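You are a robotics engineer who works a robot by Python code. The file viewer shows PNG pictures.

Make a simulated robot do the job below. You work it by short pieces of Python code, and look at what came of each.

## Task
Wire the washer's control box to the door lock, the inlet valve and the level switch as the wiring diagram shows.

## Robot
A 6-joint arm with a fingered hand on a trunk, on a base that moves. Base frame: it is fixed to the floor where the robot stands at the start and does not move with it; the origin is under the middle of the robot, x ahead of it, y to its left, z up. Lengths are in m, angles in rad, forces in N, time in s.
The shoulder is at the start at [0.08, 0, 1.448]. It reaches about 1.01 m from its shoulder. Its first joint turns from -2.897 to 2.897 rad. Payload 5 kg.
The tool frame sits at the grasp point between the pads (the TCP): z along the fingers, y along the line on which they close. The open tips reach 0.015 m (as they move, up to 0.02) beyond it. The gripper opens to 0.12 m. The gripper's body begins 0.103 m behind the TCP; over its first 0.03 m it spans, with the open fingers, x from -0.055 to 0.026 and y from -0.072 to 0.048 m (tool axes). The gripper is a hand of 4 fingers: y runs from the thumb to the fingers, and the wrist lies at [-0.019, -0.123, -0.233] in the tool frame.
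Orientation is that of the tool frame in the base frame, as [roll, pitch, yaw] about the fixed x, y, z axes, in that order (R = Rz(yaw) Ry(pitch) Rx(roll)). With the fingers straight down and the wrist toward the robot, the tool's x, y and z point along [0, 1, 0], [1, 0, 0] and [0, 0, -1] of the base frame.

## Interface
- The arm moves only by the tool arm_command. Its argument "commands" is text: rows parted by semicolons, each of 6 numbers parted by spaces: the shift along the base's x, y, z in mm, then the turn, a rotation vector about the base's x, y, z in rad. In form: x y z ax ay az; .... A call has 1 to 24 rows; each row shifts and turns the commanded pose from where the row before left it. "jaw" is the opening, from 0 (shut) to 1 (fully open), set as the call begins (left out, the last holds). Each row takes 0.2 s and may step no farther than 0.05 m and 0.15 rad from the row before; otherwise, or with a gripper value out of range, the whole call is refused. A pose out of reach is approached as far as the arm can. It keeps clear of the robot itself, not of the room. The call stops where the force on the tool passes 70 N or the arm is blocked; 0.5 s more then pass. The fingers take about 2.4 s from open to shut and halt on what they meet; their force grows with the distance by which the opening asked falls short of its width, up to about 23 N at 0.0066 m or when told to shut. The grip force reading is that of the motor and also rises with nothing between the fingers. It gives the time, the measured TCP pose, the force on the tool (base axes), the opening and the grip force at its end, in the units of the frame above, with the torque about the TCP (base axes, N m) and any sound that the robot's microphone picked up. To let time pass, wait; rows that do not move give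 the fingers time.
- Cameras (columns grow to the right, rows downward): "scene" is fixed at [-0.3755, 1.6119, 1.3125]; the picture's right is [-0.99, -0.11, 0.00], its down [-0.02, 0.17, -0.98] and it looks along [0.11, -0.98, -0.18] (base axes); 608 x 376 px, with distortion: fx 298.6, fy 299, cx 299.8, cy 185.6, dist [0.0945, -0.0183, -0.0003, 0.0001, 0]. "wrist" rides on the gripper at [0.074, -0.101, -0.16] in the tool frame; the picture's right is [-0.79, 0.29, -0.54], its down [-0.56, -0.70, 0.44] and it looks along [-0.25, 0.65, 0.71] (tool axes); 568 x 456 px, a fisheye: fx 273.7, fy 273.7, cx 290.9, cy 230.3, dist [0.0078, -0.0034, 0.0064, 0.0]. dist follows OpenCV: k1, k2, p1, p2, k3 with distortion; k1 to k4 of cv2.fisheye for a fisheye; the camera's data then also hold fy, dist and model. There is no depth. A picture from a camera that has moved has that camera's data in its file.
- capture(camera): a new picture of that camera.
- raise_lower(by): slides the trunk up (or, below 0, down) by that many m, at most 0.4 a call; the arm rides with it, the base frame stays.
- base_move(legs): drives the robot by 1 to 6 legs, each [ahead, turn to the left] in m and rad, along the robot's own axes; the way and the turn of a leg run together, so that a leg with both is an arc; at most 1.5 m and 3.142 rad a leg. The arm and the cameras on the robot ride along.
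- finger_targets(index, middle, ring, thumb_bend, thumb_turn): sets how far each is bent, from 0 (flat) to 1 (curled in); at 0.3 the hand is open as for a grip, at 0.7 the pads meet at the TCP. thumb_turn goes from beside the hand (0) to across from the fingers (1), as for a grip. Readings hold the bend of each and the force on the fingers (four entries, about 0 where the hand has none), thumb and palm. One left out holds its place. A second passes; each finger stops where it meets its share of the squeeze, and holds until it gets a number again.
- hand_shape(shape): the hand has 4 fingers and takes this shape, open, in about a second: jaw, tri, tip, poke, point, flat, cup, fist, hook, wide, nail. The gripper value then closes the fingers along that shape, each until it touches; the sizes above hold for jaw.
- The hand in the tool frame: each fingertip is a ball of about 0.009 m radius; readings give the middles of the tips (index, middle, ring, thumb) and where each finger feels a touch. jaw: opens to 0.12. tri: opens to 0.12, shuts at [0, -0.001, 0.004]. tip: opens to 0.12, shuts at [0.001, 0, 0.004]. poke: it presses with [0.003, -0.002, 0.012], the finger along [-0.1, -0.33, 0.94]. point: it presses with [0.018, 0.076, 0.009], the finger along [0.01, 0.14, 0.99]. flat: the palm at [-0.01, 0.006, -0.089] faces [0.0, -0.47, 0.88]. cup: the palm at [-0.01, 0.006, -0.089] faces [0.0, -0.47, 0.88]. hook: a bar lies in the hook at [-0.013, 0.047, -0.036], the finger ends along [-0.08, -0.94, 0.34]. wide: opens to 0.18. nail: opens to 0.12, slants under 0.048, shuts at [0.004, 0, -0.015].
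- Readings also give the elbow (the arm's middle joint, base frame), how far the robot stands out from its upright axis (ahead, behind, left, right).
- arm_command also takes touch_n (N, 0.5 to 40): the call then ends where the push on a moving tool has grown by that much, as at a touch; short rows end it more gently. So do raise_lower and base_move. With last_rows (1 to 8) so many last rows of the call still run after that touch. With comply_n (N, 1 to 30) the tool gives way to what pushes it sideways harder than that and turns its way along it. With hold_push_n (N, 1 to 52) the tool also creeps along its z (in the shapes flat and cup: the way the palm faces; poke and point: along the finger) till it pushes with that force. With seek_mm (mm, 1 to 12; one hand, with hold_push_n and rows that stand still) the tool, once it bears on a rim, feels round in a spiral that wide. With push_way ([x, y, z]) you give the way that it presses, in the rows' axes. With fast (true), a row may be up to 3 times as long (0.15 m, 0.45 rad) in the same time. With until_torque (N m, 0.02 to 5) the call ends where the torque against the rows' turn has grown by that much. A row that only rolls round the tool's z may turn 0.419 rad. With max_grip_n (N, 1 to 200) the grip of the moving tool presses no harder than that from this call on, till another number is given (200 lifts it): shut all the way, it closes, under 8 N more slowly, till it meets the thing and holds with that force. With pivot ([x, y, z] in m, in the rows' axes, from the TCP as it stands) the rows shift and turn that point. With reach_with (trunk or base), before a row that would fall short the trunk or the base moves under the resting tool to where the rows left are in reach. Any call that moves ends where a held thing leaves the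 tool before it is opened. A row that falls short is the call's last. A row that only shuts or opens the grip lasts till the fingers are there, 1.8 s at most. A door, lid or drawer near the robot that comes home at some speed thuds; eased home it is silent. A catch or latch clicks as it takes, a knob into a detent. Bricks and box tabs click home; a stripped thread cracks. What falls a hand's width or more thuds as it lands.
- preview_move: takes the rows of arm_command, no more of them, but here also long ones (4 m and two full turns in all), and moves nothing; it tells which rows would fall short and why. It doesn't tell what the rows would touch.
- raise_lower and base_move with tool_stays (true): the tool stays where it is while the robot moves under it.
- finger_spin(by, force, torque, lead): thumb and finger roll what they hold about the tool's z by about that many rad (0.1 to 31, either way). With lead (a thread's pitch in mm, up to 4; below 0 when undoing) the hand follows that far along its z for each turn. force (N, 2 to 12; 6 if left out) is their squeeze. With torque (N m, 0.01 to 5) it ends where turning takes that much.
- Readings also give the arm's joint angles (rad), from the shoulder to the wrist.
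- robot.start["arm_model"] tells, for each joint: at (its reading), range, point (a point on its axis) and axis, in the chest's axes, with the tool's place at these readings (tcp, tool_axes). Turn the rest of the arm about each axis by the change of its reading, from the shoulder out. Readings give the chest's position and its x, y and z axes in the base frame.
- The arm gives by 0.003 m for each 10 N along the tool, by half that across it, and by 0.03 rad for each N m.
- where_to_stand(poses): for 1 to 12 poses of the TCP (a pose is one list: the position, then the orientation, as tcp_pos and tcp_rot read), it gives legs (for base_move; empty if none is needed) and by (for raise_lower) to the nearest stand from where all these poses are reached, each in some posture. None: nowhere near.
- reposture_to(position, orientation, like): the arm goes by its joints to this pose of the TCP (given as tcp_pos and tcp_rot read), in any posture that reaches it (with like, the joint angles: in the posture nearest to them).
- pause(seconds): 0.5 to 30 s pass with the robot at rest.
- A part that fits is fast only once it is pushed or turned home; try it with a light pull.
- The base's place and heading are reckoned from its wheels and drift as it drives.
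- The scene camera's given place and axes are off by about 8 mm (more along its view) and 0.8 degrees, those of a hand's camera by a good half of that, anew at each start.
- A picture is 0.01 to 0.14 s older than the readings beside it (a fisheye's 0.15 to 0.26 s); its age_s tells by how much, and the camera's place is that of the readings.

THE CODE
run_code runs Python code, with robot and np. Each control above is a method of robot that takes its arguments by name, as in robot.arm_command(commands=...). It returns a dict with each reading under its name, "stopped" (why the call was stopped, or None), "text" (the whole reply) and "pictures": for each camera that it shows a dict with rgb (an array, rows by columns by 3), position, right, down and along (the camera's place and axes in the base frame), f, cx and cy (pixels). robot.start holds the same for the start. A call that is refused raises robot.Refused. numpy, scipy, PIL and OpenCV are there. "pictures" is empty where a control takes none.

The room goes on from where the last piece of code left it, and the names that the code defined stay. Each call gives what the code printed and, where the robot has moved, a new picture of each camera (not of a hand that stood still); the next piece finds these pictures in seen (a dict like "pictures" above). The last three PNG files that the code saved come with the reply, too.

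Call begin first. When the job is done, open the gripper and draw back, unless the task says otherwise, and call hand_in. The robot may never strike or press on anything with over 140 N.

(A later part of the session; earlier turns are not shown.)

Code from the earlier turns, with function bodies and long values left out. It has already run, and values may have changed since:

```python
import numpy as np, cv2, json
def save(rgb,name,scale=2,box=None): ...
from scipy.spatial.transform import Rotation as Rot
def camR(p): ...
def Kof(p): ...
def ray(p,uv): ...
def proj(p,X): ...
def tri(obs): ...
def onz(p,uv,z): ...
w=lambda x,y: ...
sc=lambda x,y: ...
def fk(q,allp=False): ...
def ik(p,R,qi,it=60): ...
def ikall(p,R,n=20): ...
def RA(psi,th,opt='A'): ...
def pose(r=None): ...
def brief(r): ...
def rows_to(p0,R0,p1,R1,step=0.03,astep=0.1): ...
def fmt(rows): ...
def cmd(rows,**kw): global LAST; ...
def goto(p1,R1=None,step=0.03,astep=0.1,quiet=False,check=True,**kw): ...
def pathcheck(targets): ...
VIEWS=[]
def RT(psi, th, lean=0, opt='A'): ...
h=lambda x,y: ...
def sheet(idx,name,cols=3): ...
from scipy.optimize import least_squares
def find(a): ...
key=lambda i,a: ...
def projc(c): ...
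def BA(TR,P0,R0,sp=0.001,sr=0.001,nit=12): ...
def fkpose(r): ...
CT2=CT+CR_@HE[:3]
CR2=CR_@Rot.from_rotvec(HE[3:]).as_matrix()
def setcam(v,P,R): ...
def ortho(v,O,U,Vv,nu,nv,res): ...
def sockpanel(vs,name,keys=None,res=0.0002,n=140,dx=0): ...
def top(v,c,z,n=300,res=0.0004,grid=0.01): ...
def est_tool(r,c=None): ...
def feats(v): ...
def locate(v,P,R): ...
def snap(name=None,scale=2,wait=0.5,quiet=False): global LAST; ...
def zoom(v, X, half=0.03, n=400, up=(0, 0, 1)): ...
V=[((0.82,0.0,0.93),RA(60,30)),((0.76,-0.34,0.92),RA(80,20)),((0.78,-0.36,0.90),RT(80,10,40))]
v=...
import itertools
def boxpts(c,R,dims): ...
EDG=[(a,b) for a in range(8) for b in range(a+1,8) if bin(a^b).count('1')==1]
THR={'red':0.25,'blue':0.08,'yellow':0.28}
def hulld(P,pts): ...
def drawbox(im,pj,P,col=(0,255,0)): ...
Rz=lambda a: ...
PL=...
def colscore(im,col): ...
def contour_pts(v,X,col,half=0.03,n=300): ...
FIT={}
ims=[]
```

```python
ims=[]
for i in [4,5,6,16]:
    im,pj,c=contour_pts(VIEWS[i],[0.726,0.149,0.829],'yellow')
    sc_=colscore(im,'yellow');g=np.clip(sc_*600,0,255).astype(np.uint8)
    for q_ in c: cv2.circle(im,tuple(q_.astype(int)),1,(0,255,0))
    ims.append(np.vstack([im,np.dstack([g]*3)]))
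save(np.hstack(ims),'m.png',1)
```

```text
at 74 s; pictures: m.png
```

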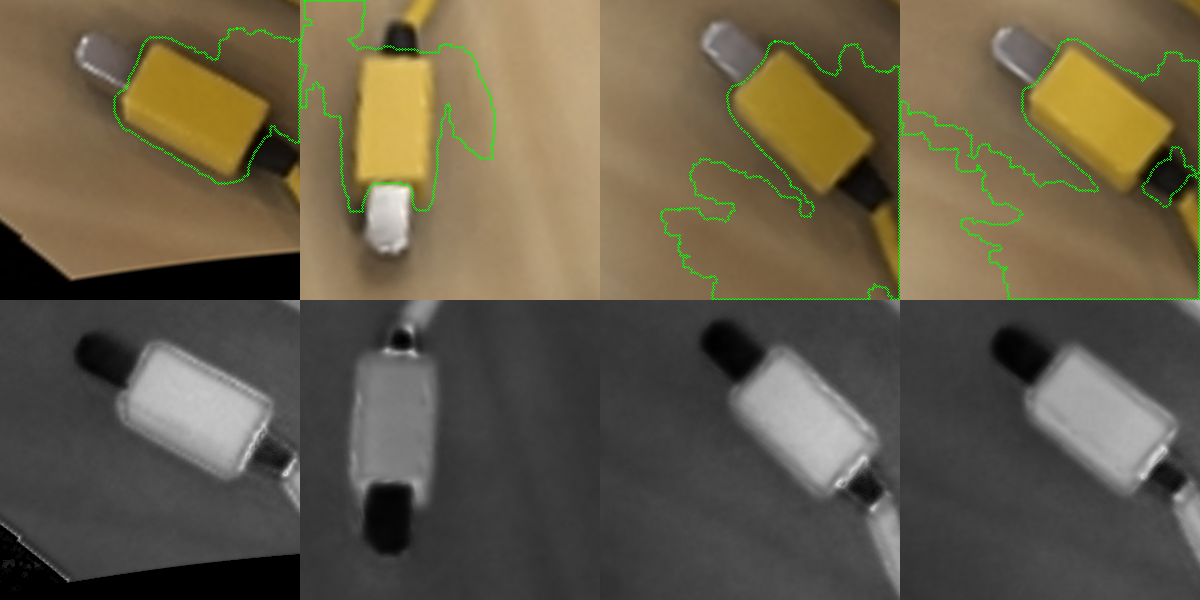

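```python
def contour_pts(v,X,col,half=0.03,n=300):
    im,pj=zoom(v,X,half,n);sc_=colscore(cv2.GaussianBlur(im,(0,0),1.5),col)
    hi=np.percentile(sc_[n//2-50:n//2+50,n//2-50:n//2+50],85);lo=np.median(sc_)
    m=(sc_>(hi+lo)/2).astype(np.uint8)
    m=cv2.morphologyEx(m,cv2.MORPH_OPEN,np.ones((9,9),np.uint8))
    nl,lab,st,ce=cv2.connectedComponentsWithStats(m)
    k=1+np.argmax(st[1:,4]/(1+(np.linalg.norm(ce[1:]-n/2,axis=1)/30)**2))
    cs,_=cv2.findContours((lab==k).astype(np.uint8),cv2.RETR_EXTERNAL,cv2.CHAIN_APPROX_NONE)
    return im,pj,max(cs,key=len)[:,0,:].astype(float)[::3]
ims=[]
for k,(col,xy,ps,vs) in PL.items():
    if k[0]=='y': xy=np.array(xy)+[0,0.004]
    X0=np.r_[xy,0.829];D=[contour_pts(VIEWS[i],X0,col) for i in vs]
    def f(x):
        P=boxpts(x[:3],Rz(x[3]),x[4:7]);return np.concatenate([hulld(pj(P),c) for im,pj,c in D])
    o=least_squares(f,np.r_[X0,ps,.026,.014,.017],loss='cauchy',f_scale=1.5,x_scale=[1e-3]*3+[1]+[1e-3]*3)
    print(k,o.x,np.median(np.abs(o.fun)));FIT[k]=o.x
    im,pj,c=D[-1];drawbox(im,pj,boxpts(o.x[:3],Rz(o.x[3]),o.x[4:7]))
    drawbox(im,pj,boxpts(o.x[:3]+Rz(o.x[3])@[0.019,0,0],Rz(o.x[3]),np.array([.013,.008,.012])),(255,0,255));ims.append(im)
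save(np.vstack([np.hstack(ims[:3]),np.hstack(ims[3:])]),'pl.png',1.6)
V=[((0.76,-0.34,0.92),RA(80,20)),((0.82,-0.05,0.93),RA(70,10)),((0.77,0.138,0.90),RA(78,0))]
pathcheck(V)
for p_,R_ in V: goto(p_,R_,quiet=True)
LAST=robot.hand_shape(shape='poke');print(LAST['text'])
v=snap()
```

```text
y1 [ 0.7356  0.1414  0.8301 72.5838  0.0267  0.0156 -0.0133] 1.2233563987677876
y2 [  0.7742   0.1301   0.828  343.1752   0.0135   0.0261  -0.0193] 1.2127019968503774
b1 [ 0.8481  0.0726  0.829  79.2965  0.0248  0.0128  0.0162] 0.9838797969668757
b2 [ 0.8875  0.0653  0.829  79.4879  0.0248  0.0129  0.0154] 1.0613318604453923
r1 [   0.7045   -0.2402    0.8298 -134.319     0.0252    0.0137    0.0111] 1.2484082172029733
r2 [   0.7329   -0.2685    0.8282 -134.3326    0.0238    0.0127    0.0165] 1.1964604486769543
  to [ 0.76 -0.34  0.92] q [ 0.95  0.34  1.51  0.66 -1.55 -0.57] worst 0.0 min|q5| 1.13 elbow [ 0.43 -0.14  1.08]
  to [ 0.82 -0.05  0.93] q [ 0.17  0.01  2.02  0.03 -1.36  0.24] worst 0.0 min|q5| 1.36 elbow [ 0.37 -0.01  1.04]
  to [0.77  0.138 0.9  ] q [-0.43 -0.04  2.   -0.37 -1.43  0.59] worst 0.0 min|q5| 1.36 elbow [0.35 0.01 1.04]
time: 81.3
tcp_pos: [0.7698, 0.138, 0.8972]
tcp_rot: [3.139, -0.003, 1.363]
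force: [0.2, -1.0, 0.6]
ft_torque: [-0.02, -0.03, -0.03]
finger_gap: 0.0001
grasp_force: 0.1
shape: poke
bend: [0.68, 0.9, 0.93, 1.0, 0.94]
finger forces: [0.0, 0.0, 0.1, 0.0, 0.1, 0.0]
fingertips: [[0.0031, 0.0069, 0.005], [-0.0119, -0.0038, -0.0493], [-0.0328, -0.0094, -0.0596], [0.0131, 0.0, -0.0464]]
joint angles: [-0.428, -0.044, 0.0, 1.995, -0.368, -1.415, 0.593]
elbow: [0.3455, 0.0088, 1.0395]
trunk travel left (down, up): [-0.727, 0.113]
robot x, y, heading: [0.2487, -0.0005, -0.004]
stands out: [0.577, 0.296, 0.338, 0.338]
chest position: [0.2463, -0.0014, 1.4469]
chest axes: [[1.0, -0.0017, 0.0001], [0.0017, 1.0, 0.0], [-0.0001, 0.0, 1.0]]
view 19 tool [0.771  0.1386 0.8973] (228, 0.16, array([ 0.2,  0.3,  0.1, -0.3, -0.3, -0.2]))
at 82 s; pictures: scene, wrist, pl.png
```

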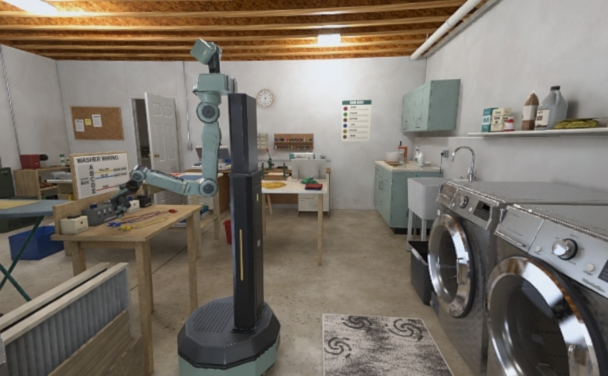

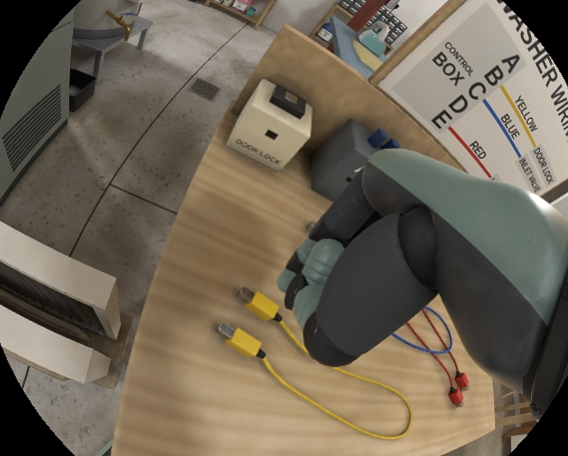

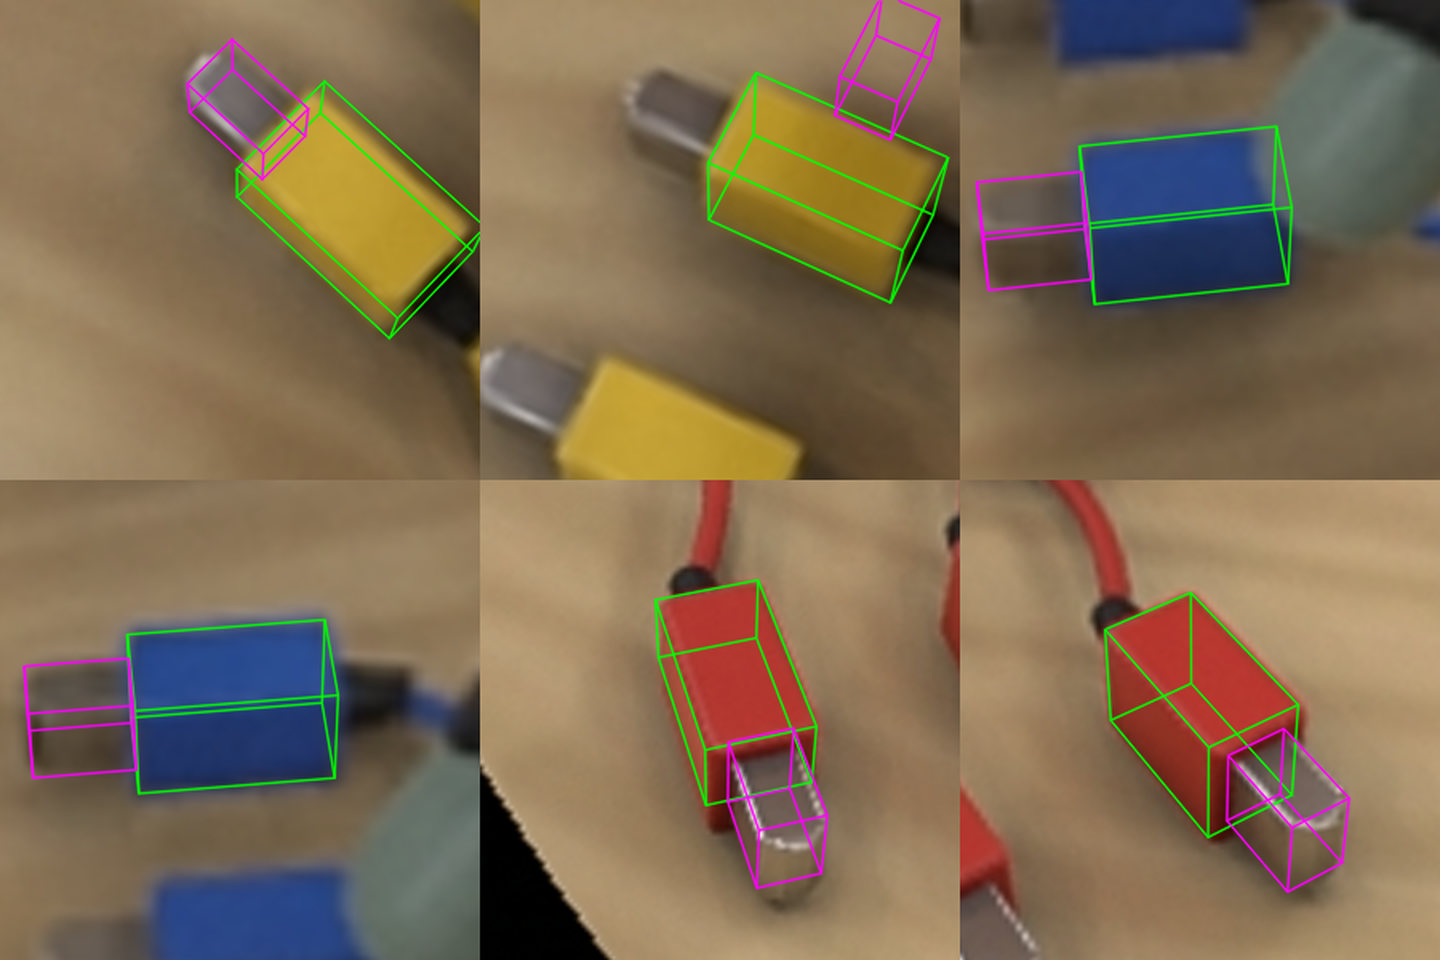

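```python
ZT=0.821
def toolnow(r=None):
    P,R=est_tool(r or LAST);Rt_=R@CR2.T;return P-Rt_@CT2,Rt_
def rel(dp,rv=(0,0,0),n=1,**kw):
    return cmd([np.r_[np.array(dp,float)*1000/n,np.array(rv,float)/n]]*n,**kw)
def fine(p1,R1,tol=0.0006,it=2,pt=None,quiet=True):
    # closed loop with the picture-refined pose; pt: point in tool frame that should reach p1
    pt=np.zeros(3) if pt is None else np.array(pt)
    for i in range(it+1):
        v=snap(quiet=True);p,R=v['tool'];rv=Rot.from_matrix(R1@R.T).as_rotvec();dp=np.array(p1)-R1@pt-p
        e=np.array(p1)-(p+R@pt)
        if i==it or (np.linalg.norm(e)<tol and np.linalg.norm(rv)<0.012): break
        assert np.linalg.norm(dp)<0.02
        rel(dp,rv,n=2)
    print('fine: view',len(VIEWS)-1,'err mm',np.round(e*1000,1),'ang',np.round(rv,3));return v
def dirv(psi): return np.array([np.cos(np.radians(psi)),np.sin(np.radians(psi)),0])
c=np.array([0.7742,0.1301,ZT+.008]);psi=73;side=dirv(psi-90)
R1=RA(psi,0);tipI=np.array(LAST['fingertips'][0])
B0=c+side*0.002+[0,0,0.008+0.009]
goto(B0+[0,0,0.006]-R1@tipI,R1,step=0.015)
v=fine(B0+[0,0,0.004],R1,pt=tipI)
ims=[zoom(v,c,0.04,450)[0]]
for i in range(8):
    r=rel([0,0,-0.001]);p,R=toolnow();b=p+R@np.array(r['fingertips'][0])
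    print(np.round((b-B0)*1000,1),r['finger forces'],r['force'],r['fingertips'][0],[l for l in r['text'].split('\n') if 'touch' in l])
    if r['finger forces'][0]>0.8: break
v=snap();ims.append(zoom(v,c,0.04,450)[0]);save(np.hstack(ims),'z.png',1.5)
print(LAST['text'])
```

```text
t 82.8 p [0.7755 0.1275 0.8557] rpy [-3.132, 0.004, 1.276] F [0.5, 0.7, -0.5] gap 0.0001 gf 0.1 stop None q [-0.419, -0.042, 0.0, 1.874, -0.415, -1.344, 0.703] snd []
   err mm [ 0.9  0.9 -0.1] ang 0.0106
fine: view 21 err mm [0.3 0.1 0.1] ang [-0.005  0.    -0.002]
[ 0.1 -0.5  2.7] [0.0, 0.1, 0.0, 0.0, 0.0, 0.1] [1.1, 0.8, -0.5] [0.004, 0.001, 0.0042] []
[-0.6  1.1  1.2] [0.0, 0.0, 0.0, 0.1, 0.0, 0.1] [1.2, -0.3, 0.0] [0.004, 0.001, 0.0042] []
[-0.1  1.5  2. ] [1.2, 0.0, 0.1, 0.1, 0.1, 0.1] [0.1, -1.7, 0.9] [0.004, 0.0005, 0.0041] ['touch: [[0.007, 0.0047, 0.0138], -, -, -]']
view 22 tool [0.7743 0.1278 0.8519] (221, 0.18, array([ 0.3,  0.4,  0.1, -0.4, -1.5, -0.5]))
time: 86.2
tcp_pos: [0.7735, 0.1267, 0.8524]
tcp_rot: [-3.139, -0.006, 1.276]
force: [-0.5, 0.4, 0.3]
mean force: [0.27, 0.06, 1.12]
ft_torque: [0.01, -0.01, 0.02]
finger_gap: 0.0001
grasp_force: 0.1
shape: poke
bend: [0.71, 0.93, 0.95, 1.0, 1.0]
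finger forces: [0.6, 0.0, 0.1, 0.1, 0.0, 0.0]
fingertips: [[0.004, 0.0005, 0.0041], [-0.0111, -0.004, -0.0548], [-0.0331, -0.0093, -0.0654], [0.0085, -0.0041, -0.0486]]
touch: [[0.0072, 0.0046, 0.0143], -, -, -]
joint angles: [-0.421, -0.056, 0.0, 1.873, -0.414, -1.321, 0.716]
elbow: [0.3406, 0.0047, 1.0403]
trunk travel left (down, up): [-0.727, 0.113]
robot x, y, heading: [0.2487, -0.0005, -0.004]
stands out: [0.582, 0.296, 0.338, 0.338]
chest position: [0.2464, -0.0014, 1.4469]
chest axes: [[1.0, -0.0018, 0.0], [0.0018, 1.0, 0.0], [0.0, 0.0, 1.0]]
at 86 s; pictures: scene, wrist, z.png
```

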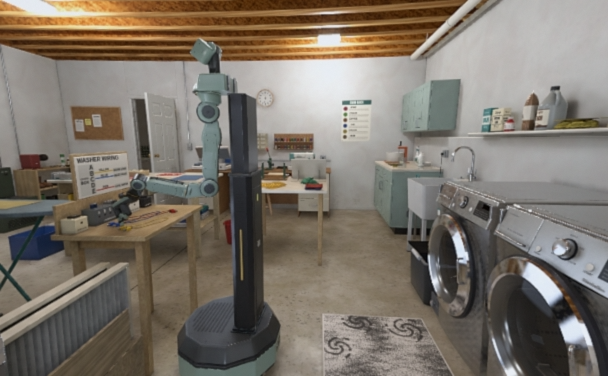

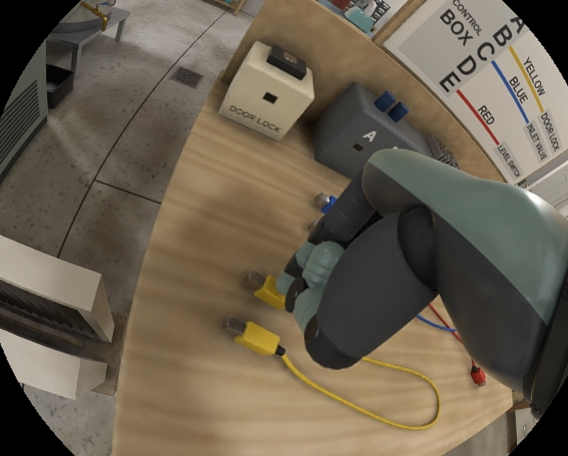

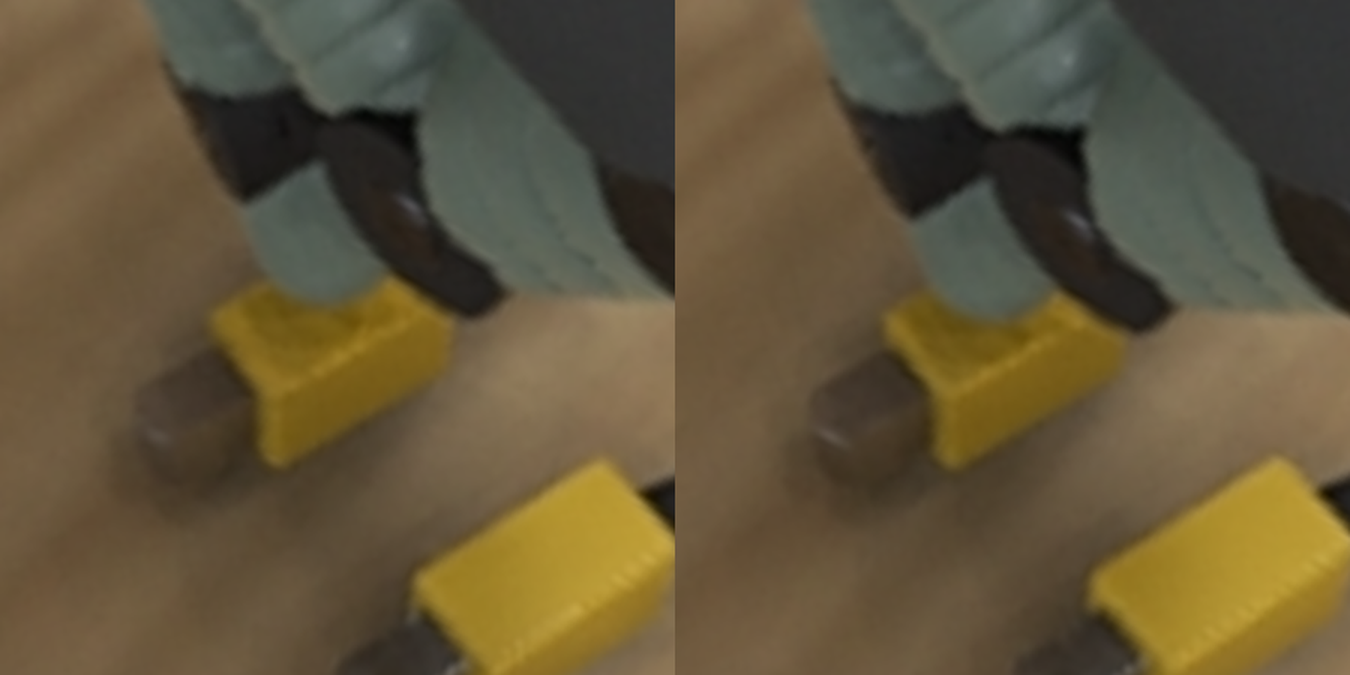

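```python
ims=[]
r=rel([0,0,-0.0005])
for i in range(6):
    f_=r['finger forces'][0]
    dz=np.clip((f_-1.8)*0.0003,-0.0005,0.0008)
    r=rel(side*0.003+[0,0,dz],n=2);p,R=toolnow();b=p+R@np.array(r['fingertips'][0])
    print(np.round([(b-B0)@side*1000,(b-B0)[2]*1000],1),r['finger forces'][0],r['force'],r['fingertips'][0],r.get('touch'))
    v=snap(quiet=True,wait=0);ims.append(zoom(v,c+side*.007,0.03,400)[0])
save(np.vstack([np.hstack(ims[:3]),np.hstack(ims[3:])]),'z.png',1.2)
```

```text
[3.  0.8] 3.5 [0.6, 0.2, 3.7] [0.0047, 0.0007, 0.0044] [[0.0075, 0.0048, 0.0143], None, None, None]
[6.6 1.7] 0.8 [0.3, 0.4, -0.4] [0.0044, 0.0024, 0.0038] [[0.0042, 0.0002, 0.0119], None, None, None]
[8.3 0.4] 0.0 [-0.2, 0.5, -1.0] [0.0044, 0.0005, 0.0041] None
[11.7  0.1] 0.1 [0.0, 0.6, -0.5] [0.0044, 0.0005, 0.0041] None
[14.1 -0.8] 0.1 [-0.8, -0.6, -0.4] [0.0044, 0.0005, 0.0041] None
[16.4 -1.9] 0.0 [1.0, 0.1, -0.2] [0.0044, 0.0005, 0.0041] None
at 91 s; pictures: scene, wrist, z.png
```

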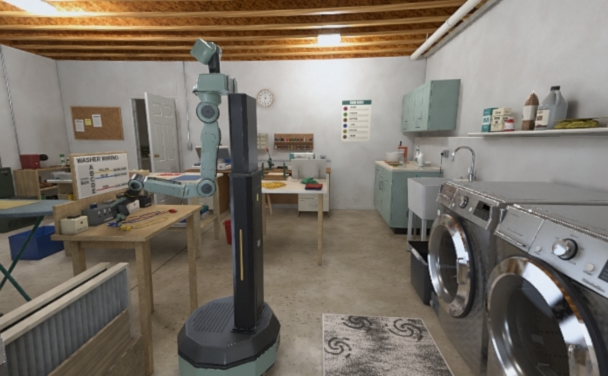

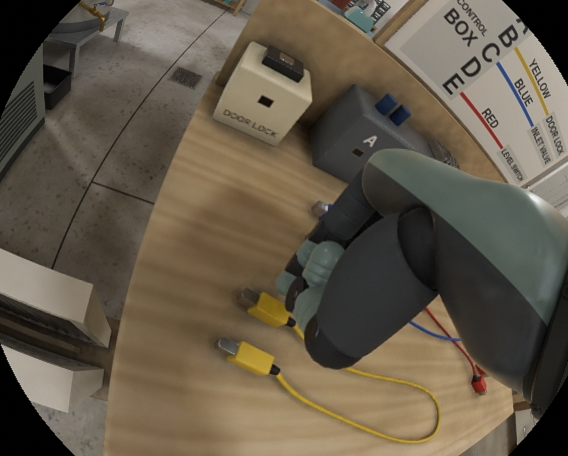

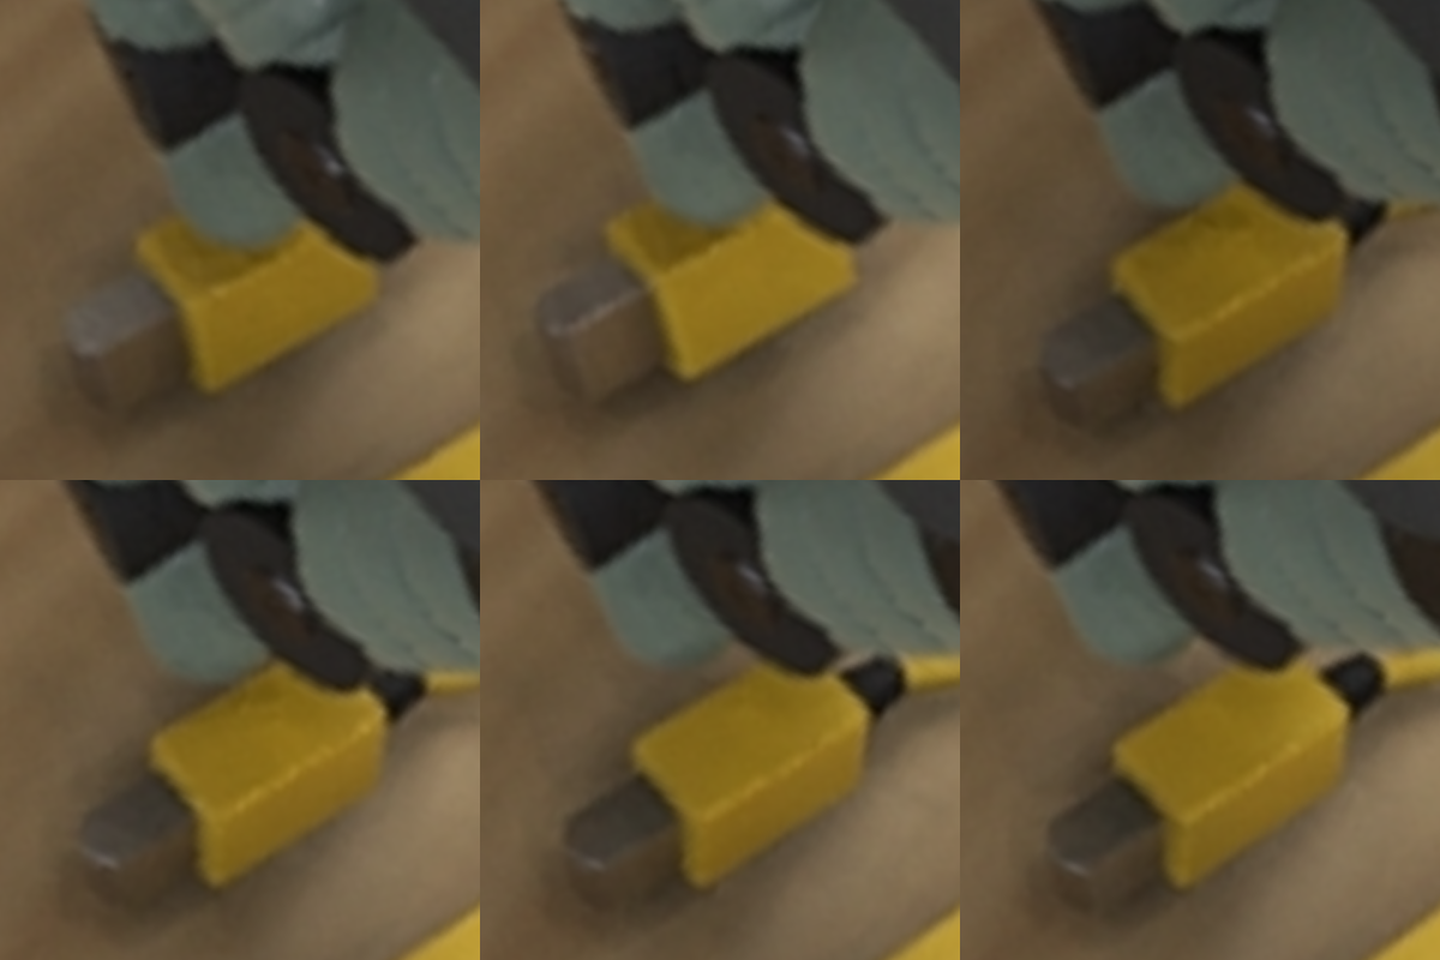

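```python
BL,BW,BH=0.0255,0.0165,0.013   # length, wide, narrow
def plugdraw(im,pj,c,R):
    # R: x along plug, y wide way, z narrow way
    drawbox(im,pj,boxpts(c,R,np.array([BL,BW,BH])))
    drawbox(im,pj,boxpts(c+R@[BL/2+0.0065,0,0],R,np.array([.013,.012,.008])),(255,0,255))
def Rplug(psi,flat): return Rz(psi)@(np.eye(3) if flat else Rot.from_euler('x',90,degrees=True).as_matrix())
def fitplug(vs,xy,psi,col,flat,name='z.png',show=True):
    z=ZT+(BH if flat else BW)/2-0.0002;x=np.r_[xy,psi]
    for it in range(2):
        D=[contour_pts(v,np.r_[x[:2],z],col) for v in vs]
        f=lambda x:np.concatenate([hulld(pj(boxpts(np.r_[x[:2],z],Rplug(x[2],flat),np.array([BL,BW,BH]))),c) for im,pj,c in D])
        for fs in (5,1.5):
            o=least_squares(f,x,loss='cauchy',f_scale=fs,x_scale=[1e-3,1e-3,2]);x=o.x
    print('plug',col,'flat' if flat else 'upright',x,'res',round(np.median(np.abs(o.fun)),2))
    if show:
        ims=[]
        for im,pj,c in D:
            im2=im.copy();plugdraw(im2,pj,np.r_[x[:2],z],Rplug(x[2],flat));ims.append(np.vstack([im,im2]))
        save(np.hstack(ims),name,1.5)
    return np.r_[x[:2],z],x[2]
rel([0,0,0.02],n=2)
v=snap()
c,psi=fitplug([VIEWS[-2],v],c[:2],73,'yellow',False,'f.png')
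NAIL=np.array([0.0072,0.0046,0.0143])
side=dirv(psi-90);R1=RA(psi,0)
T0=c+[0,0,BW/2]-side*0.001
goto(T0+[0,0,0.008]-R1@NAIL,R1,step=0.015)
v=fine(T0+[0,0,0.003],R1,pt=NAIL)
for i in range(8):
    r=rel([0,0,-0.001])
    if r['finger forces'][0]>0.6: break
p,R=toolnow();print(i,r['finger forces'][0],r.get('touch'),(p+R@NAIL-T0)*1000)
ims=[]
for i in range(6):
    r=rel(side*0.003,n=4,hold_push_n=2.5,push_way=[0,0,-1]);p,R=toolnow();b=p+R@NAIL
    print(np.round([(b-T0)@side*1000,(b-T0)[2]*1000],1),r['finger forces'][0],r['force'],r['fingertips'][0],r.get('touch'),r['stopped'])
    v=snap(quiet=True,wait=0);ims.append(zoom(v,c+side*.007,0.03,400)[0])
    if (b-T0)[2]<-0.006: break
while len(ims)<6: ims.append(ims[-1]*0)
save(np.vstack([np.hstack(ims[:3]),np.hstack(ims[3:])]),'z.png',1.2)
```

```text
view 29 tool [0.7921 0.1226 0.8702] (236, 0.18, array([-0.2,  0.7, -0.4, -0.8, -0.6,  0.3]))
plug yellow upright [ 0.7739  0.1303 73.2623] res 1.07
t 93.0 p [0.7661 0.1261 0.8606] rpy [3.131, 0.0, 1.275] F [0.0, -0.1, 0.4] gap 0.0001 gf 0.0 stop None q [-0.433, -0.075, 0.0, 1.913, -0.429, -1.339, 0.719] snd []
   err mm [-0.3  1.1  1. ] ang 0.0112
fine: view 32 err mm [ 0.   0.9 -0.2] ang [-0.005 -0.001  0.002]
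2 1.3 [[0.0063, 0.0051, 0.014], None, None, None] [-1.1408 -1.6368 -0.4374]
[ 1.9 -0.1] 3.1 [-0.5, 0.2, 2.4] [0.0044, 0.0012, 0.004] [[0.0066, 0.0055, 0.0136], None, None, None] None
[5.8 0.5] 3.1 [-0.1, 0.8, 3.8] [0.0044, 0.0012, 0.004] [[0.0074, 0.0062, 0.0132], None, None, None] None
[8.3 0.3] 3.4 [0.3, -0.1, 4.0] [0.0036, 0.0016, 0.0043] [[0.007, 0.0059, 0.0139], None, None, None] None
[11.4 -0.6] 1.9 [0.1, -0.5, 2.4] [0.0035, 0.0002, 0.0036] [[0.0053, 0.0028, 0.0125], None, None, None] None
[13.9 -1.6] 0.0 [-0.1, 0.2, -0.4] [0.0035, 0.0015, 0.0033] None None
[17.4 -4.9] 1.1 [-0.3, 0.2, 1.6] [0.0037, 0.0014, 0.0047] [[0.0033, -0.0056, 0.0106], None, None, None] None
at 105 s; pictures: scene, wrist, f.png, z.png
```

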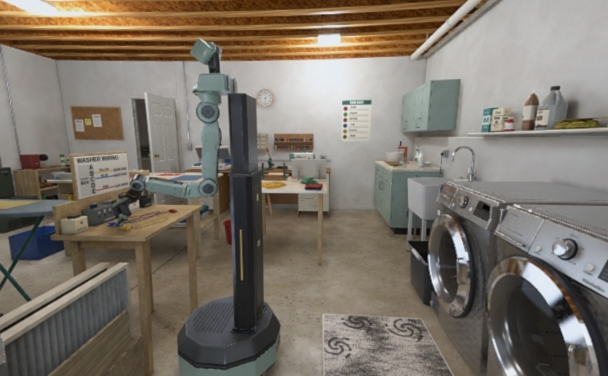

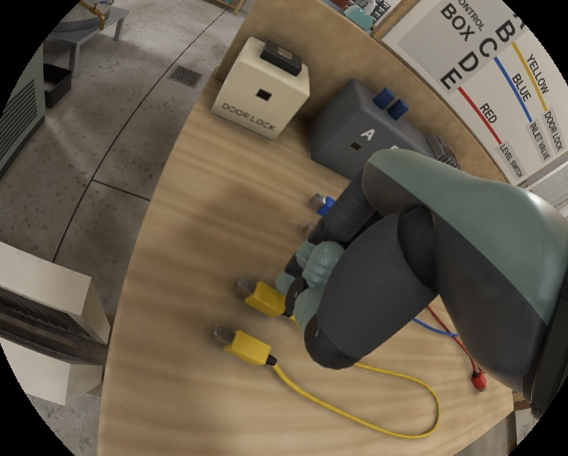

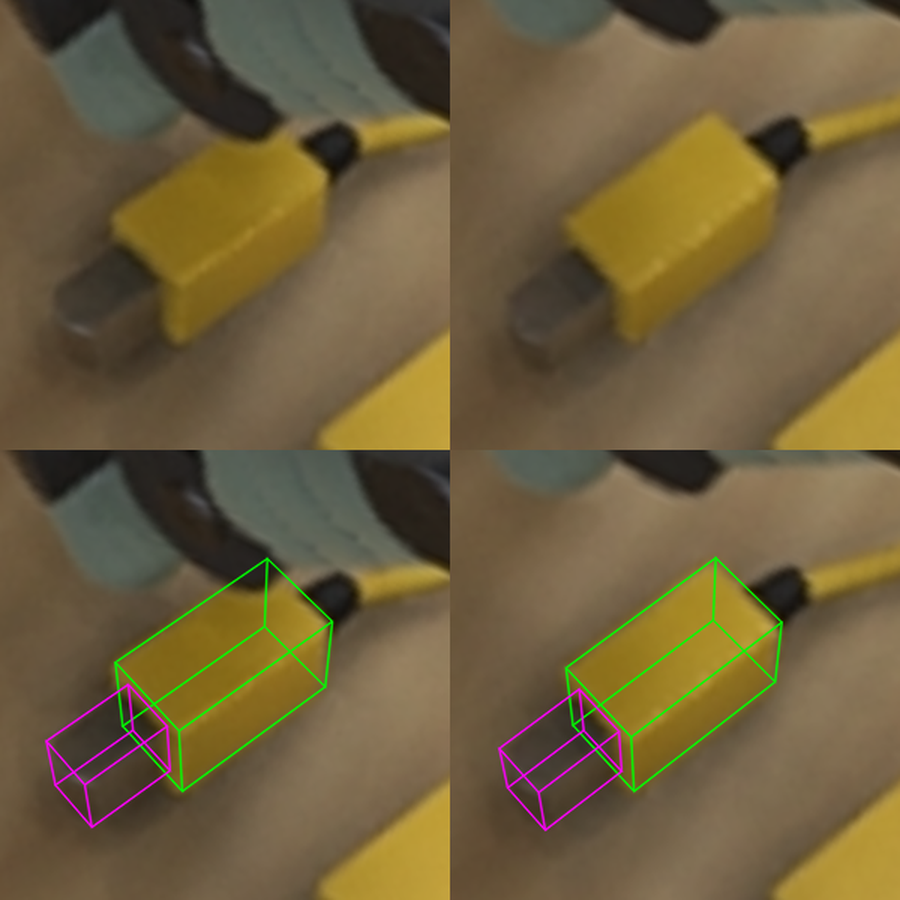

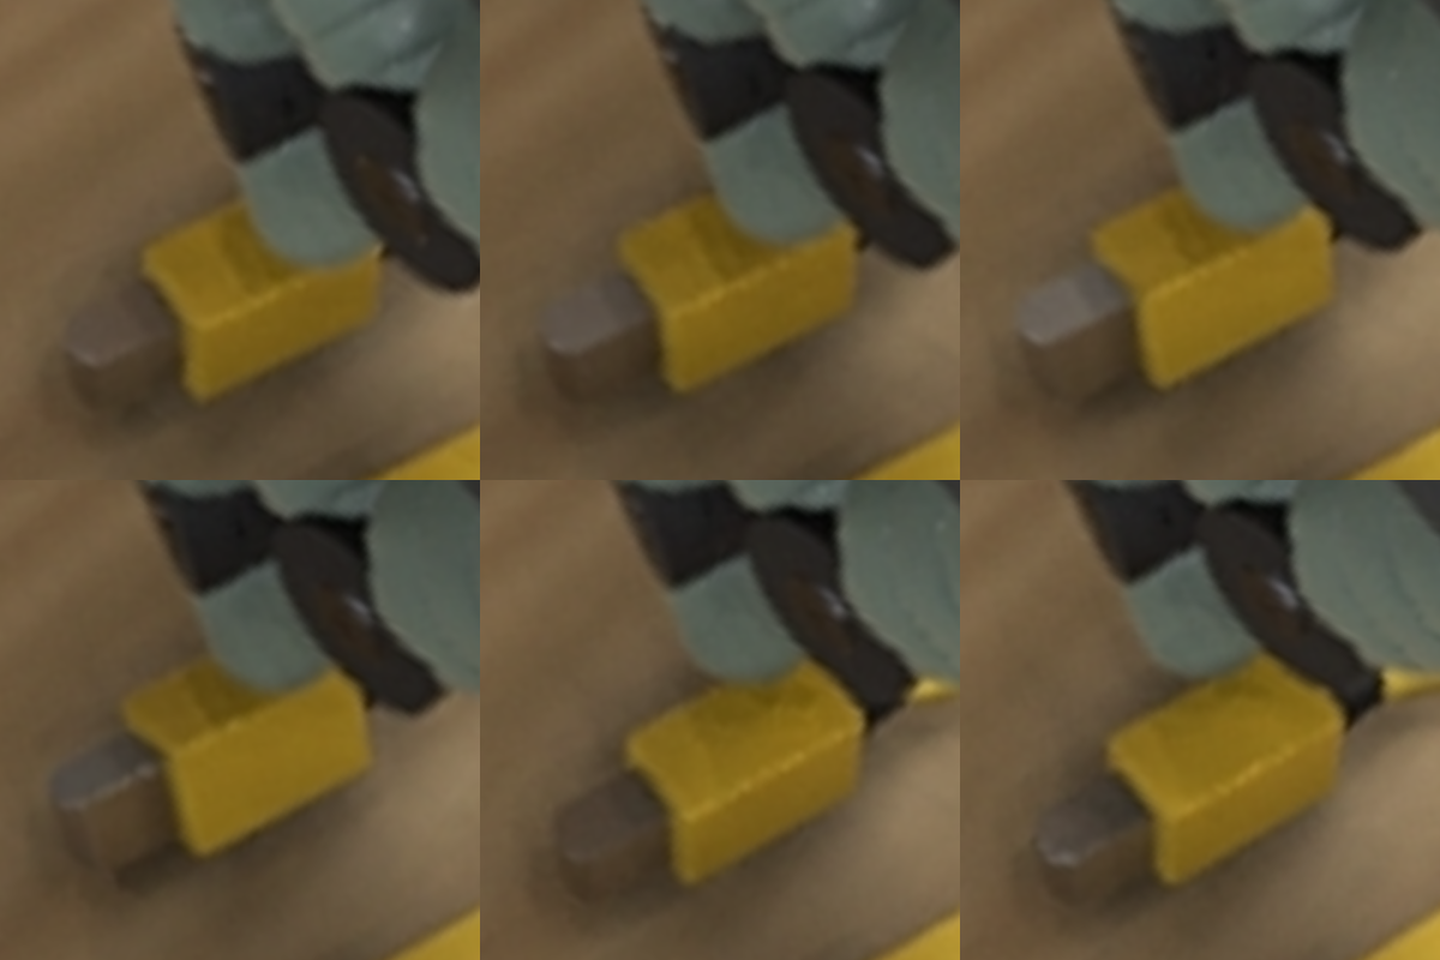

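```python
def RL(psi,th,roll): return Rot.from_rotvec(dirv(psi)*np.radians(roll)).as_matrix()@RA(psi,th)
rel([0,0,0.04],n=3)
v=snap()
c,psi=fitplug([v],c[:2],73,'yellow',False,'f.png')
goto([0.78,0.12,0.93],RA(psi,0),quiet=True)
LAST=robot.hand_shape(shape='point');LAST=robot.pause(seconds=1);print(LAST['fingertips'])
tipI=np.array(LAST['fingertips'][0]);side=dirv(psi-90)
B0=c+[0,0,BW/2+0.009]+side*0.0015
for ro in (-10,-20,-30):
    R1=RL(psi,0,ro);pathcheck([(B0+[0,0,0.02]-R1@tipI,R1)])
```

```text
view 39 tool [0.7827 0.119  0.8862] (230, 0.16, array([ 0.5,  0.6,  0.1, -1. , -0.8, -0. ]))
plug yellow upright [ 0.7735  0.1304 73.3419] res 0.74
[[0.0167, 0.075, 0.0001], [-0.0119, -0.0087, -0.0678], [-0.033, -0.0116, -0.0746], [0.0219, 0.0379, -0.0319]]
  to [0.6994 0.1351 0.8534] q [-0.66 -0.27  2.01 -0.67 -1.26  1.  ] worst 0.0 min|q5| 1.26 elbow [ 0.27 -0.05  1.04]
  to [0.7026 0.1341 0.8407] q [-0.76 -0.31  1.91 -0.92 -1.15  1.24] worst 0.0 min|q5| 1.15 elbow [ 0.26 -0.06  1.05]
  to [0.7079 0.1326 0.8289] q [-0.84 -0.32  1.77 -1.18 -1.11  1.51] worst 0.0 min|q5| 1.1 elbow [ 0.27 -0.07  1.05]
at 110 s; pictures: scene, wrist, f.png
```

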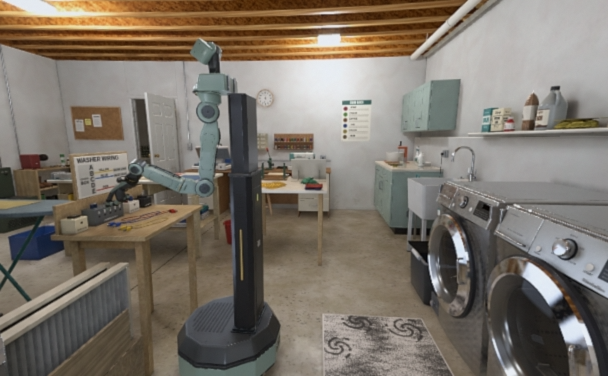

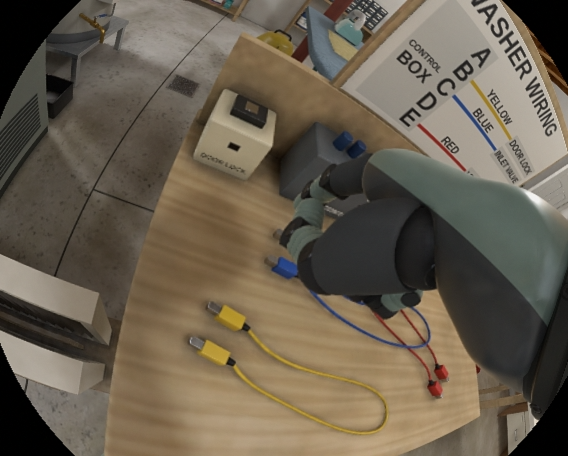

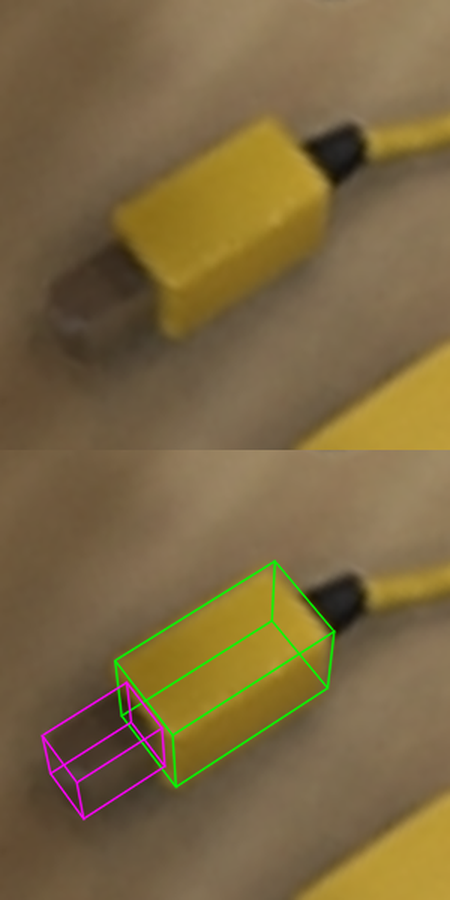

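```python
LAST=robot.hand_shape(shape='poke');LAST=robot.pause(seconds=1.5);print(LAST['fingertips'])
def topple_start(c,psi,roll=-25,th=0,off=0.001,along=0.0):
    global B0,side
    tipI=np.array(LAST['fingertips'][0]);side=dirv(psi-90)
    B0=c+[0,0,BW/2+0.009]+side*off+dirv(psi)*along
    R1=RL(psi,th,roll);pathcheck([(B0+[0,0,0.03]-R1@tipI,R1),(B0-R1@tipI,R1)])
    goto(B0+[0,0,0.03]-R1@tipI,R1,quiet=True)
    goto(B0+[0,0,0.007]-R1@tipI,R1,step=0.012,quiet=True)
    v=fine(B0+[0,0,0.004],R1,pt=np.array(LAST['fingertips'][0]))
    for i in range(8):
        r=rel([0,0,-0.001])
        if r['finger forces'][0]>0.5: break
    p,R=toolnow();print(i,r['finger forces'][0],r.get('touch'),r['fingertips'][0],(p+R@np.array(r['fingertips'][0])-B0)*1000)
def topple_drag(c,n=6,F=2.0,st=0.003):
    ims=[]
    for i in range(n):
        r=rel(side*st,n=4,hold_push_n=F,push_way=[0,0,-1]);p,R=toolnow();b=p+R@np.array(r['fingertips'][0])
        tc=r.get('touch');tc=None if not tc or tc[0] is None else np.round(R@(np.array(tc[0])-r['fingertips'][0])*1000,1)
        print(np.round([(b-B0)@side*1000,(b-B0)[2]*1000],1),r['finger forces'][0],r['force'],r['fingertips'][0],tc,r['stopped'])
        v=snap(quiet=True,wait=0);ims.append(zoom(v,c+side*.007,0.03,400)[0])
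        if (b-B0)[2]<-0.006: break
    while len(ims)%3: ims.append(ims[-1]*0)
    save(np.vstack([np.hstack(ims[i:i+3]) for i in range(0,len(ims),3)]),'z.png',1.1)
topple_start(c,psi)
topple_drag(c,6)
```

```text
[[0.0037, 0.0015, 0.0038], [-0.0119, -0.0036, -0.0546], [-0.0335, -0.0085, -0.0658], [0.0078, -0.004, -0.0482]]
  to [0.7706 0.1274 0.8791] q [-0.62 -0.22  1.89 -0.93 -1.06  1.12] worst 0.0 min|q5| 1.06 elbow [ 0.29 -0.03  1.04]
  to [0.7706 0.1274 0.8491] q [-0.62 -0.21  1.8  -0.97 -1.01  1.21] worst 0.0 min|q5| 1.01 elbow [ 0.29 -0.03  1.04]
fine: view 42 err mm [ 0.3 -0.2  0.3] ang [-0.002 -0.001  0.002]
4 1.3 [[0.0044, -0.0015, 0.011], None, None, None] [0.0037, 0.0015, 0.0038] [-0.9286  0.0069 -1.2098]
[ 0.9 -0.8] 1.7 [-1.4, -0.3, 1.8] [0.0037, 0.0015, 0.0038] [-1.2  1.4 -7.6] None
[ 2.9 -1.1] 1.3 [-1.5, -0.2, 1.8] [0.0045, 0.0002, 0.0032] [-1.2 -0.8 -7.8] None
[ 6.2 -1.8] 2.1 [0.1, -0.6, 3.0] [0.0045, 0.0002, 0.0032] [-1.7 -0.5 -7.3] None
[-0.1 -2.2] 2.5 [0.1, -1.6, 2.1] [0.0045, -0.0089, 0.0002] [ 1.7  0.4 -6.9] None
[ 2.3 -1.5] 1.9 [-0.6, -0.4, 1.4] [0.0048, -0.0083, -0.0006] [-0.4  0.  -8.1] None
[ 5.2 -1.1] 0.9 [0.1, 0.3, 0.7] [0.0055, -0.0087, -0.0004] [-1.3 -0.4 -7.8] None
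at 128 s; pictures: scene, wrist, z.png
```

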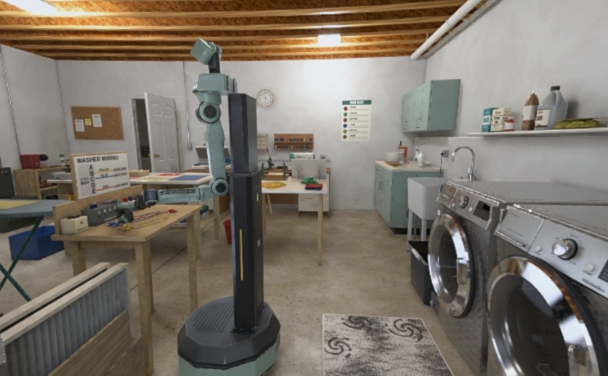

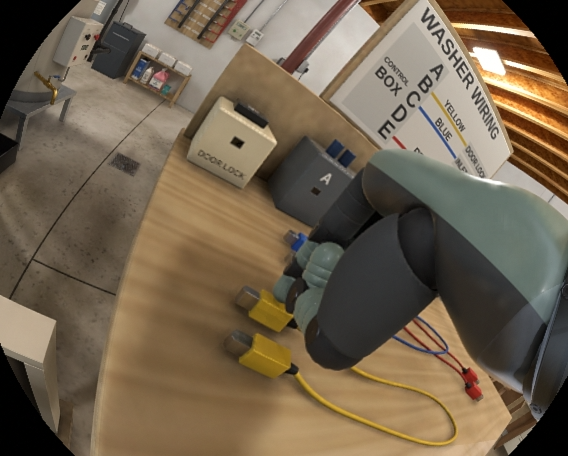

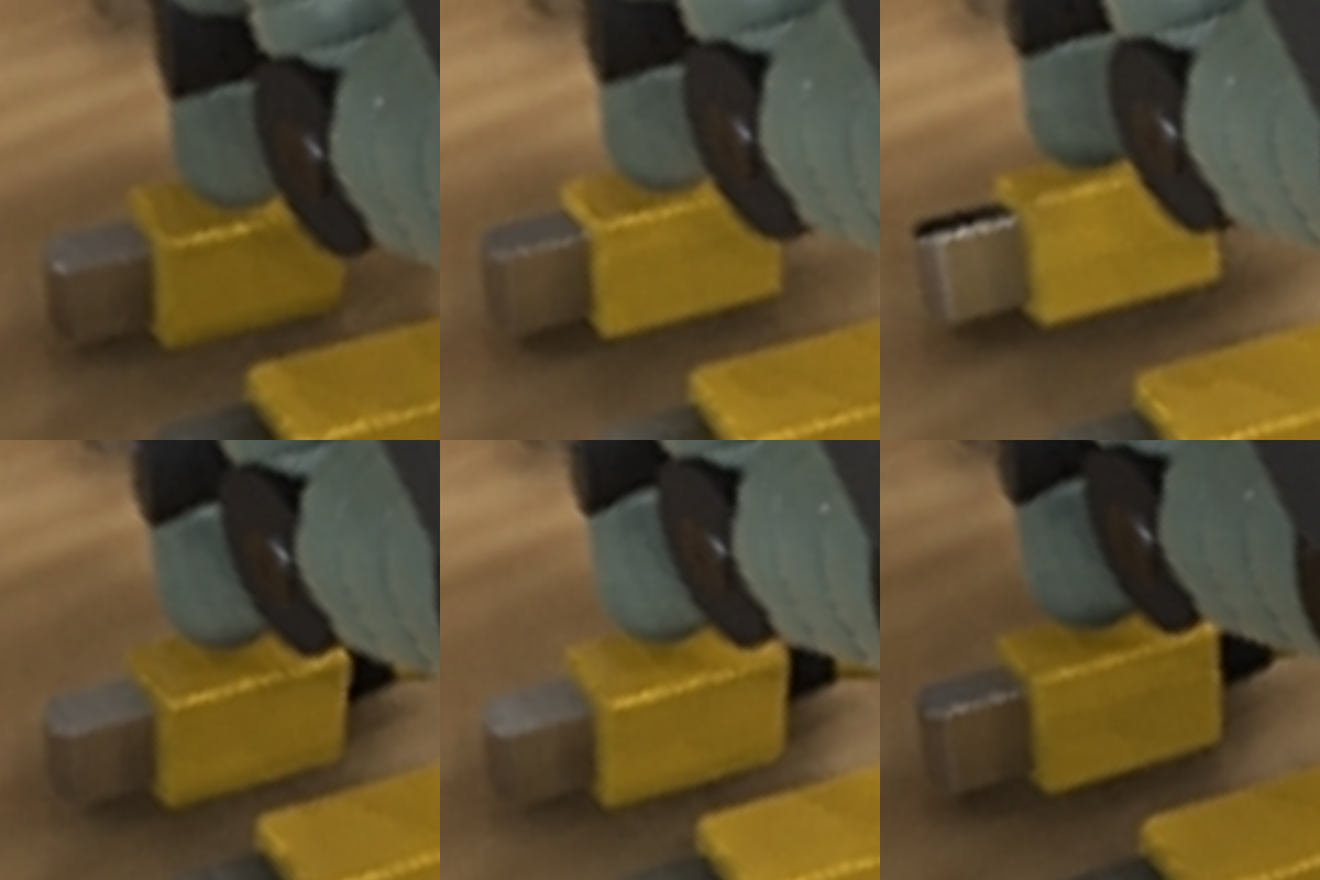

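```python
topple_drag(c,6,F=1.5)
```

```text
[ 8.5 -1.1] 0.3 [-0.7, 0.1, 0.1] [0.0055, -0.0087, -0.0004] None None
[21.5 -3.1] 0.0 [-0.1, -0.8, -0.4] [0.004, 0.0011, 0.0028] None None
[25.3 -5.5] 0.0 [-0.3, -0.4, -0.3] [0.004, 0.0011, 0.0028] None None
[27.5 -8.2] 0.0 [0.1, -1.0, 0.3] [0.004, 0.0011, 0.0028] None None
at 132 s; pictures: scene, wrist, z.png
```

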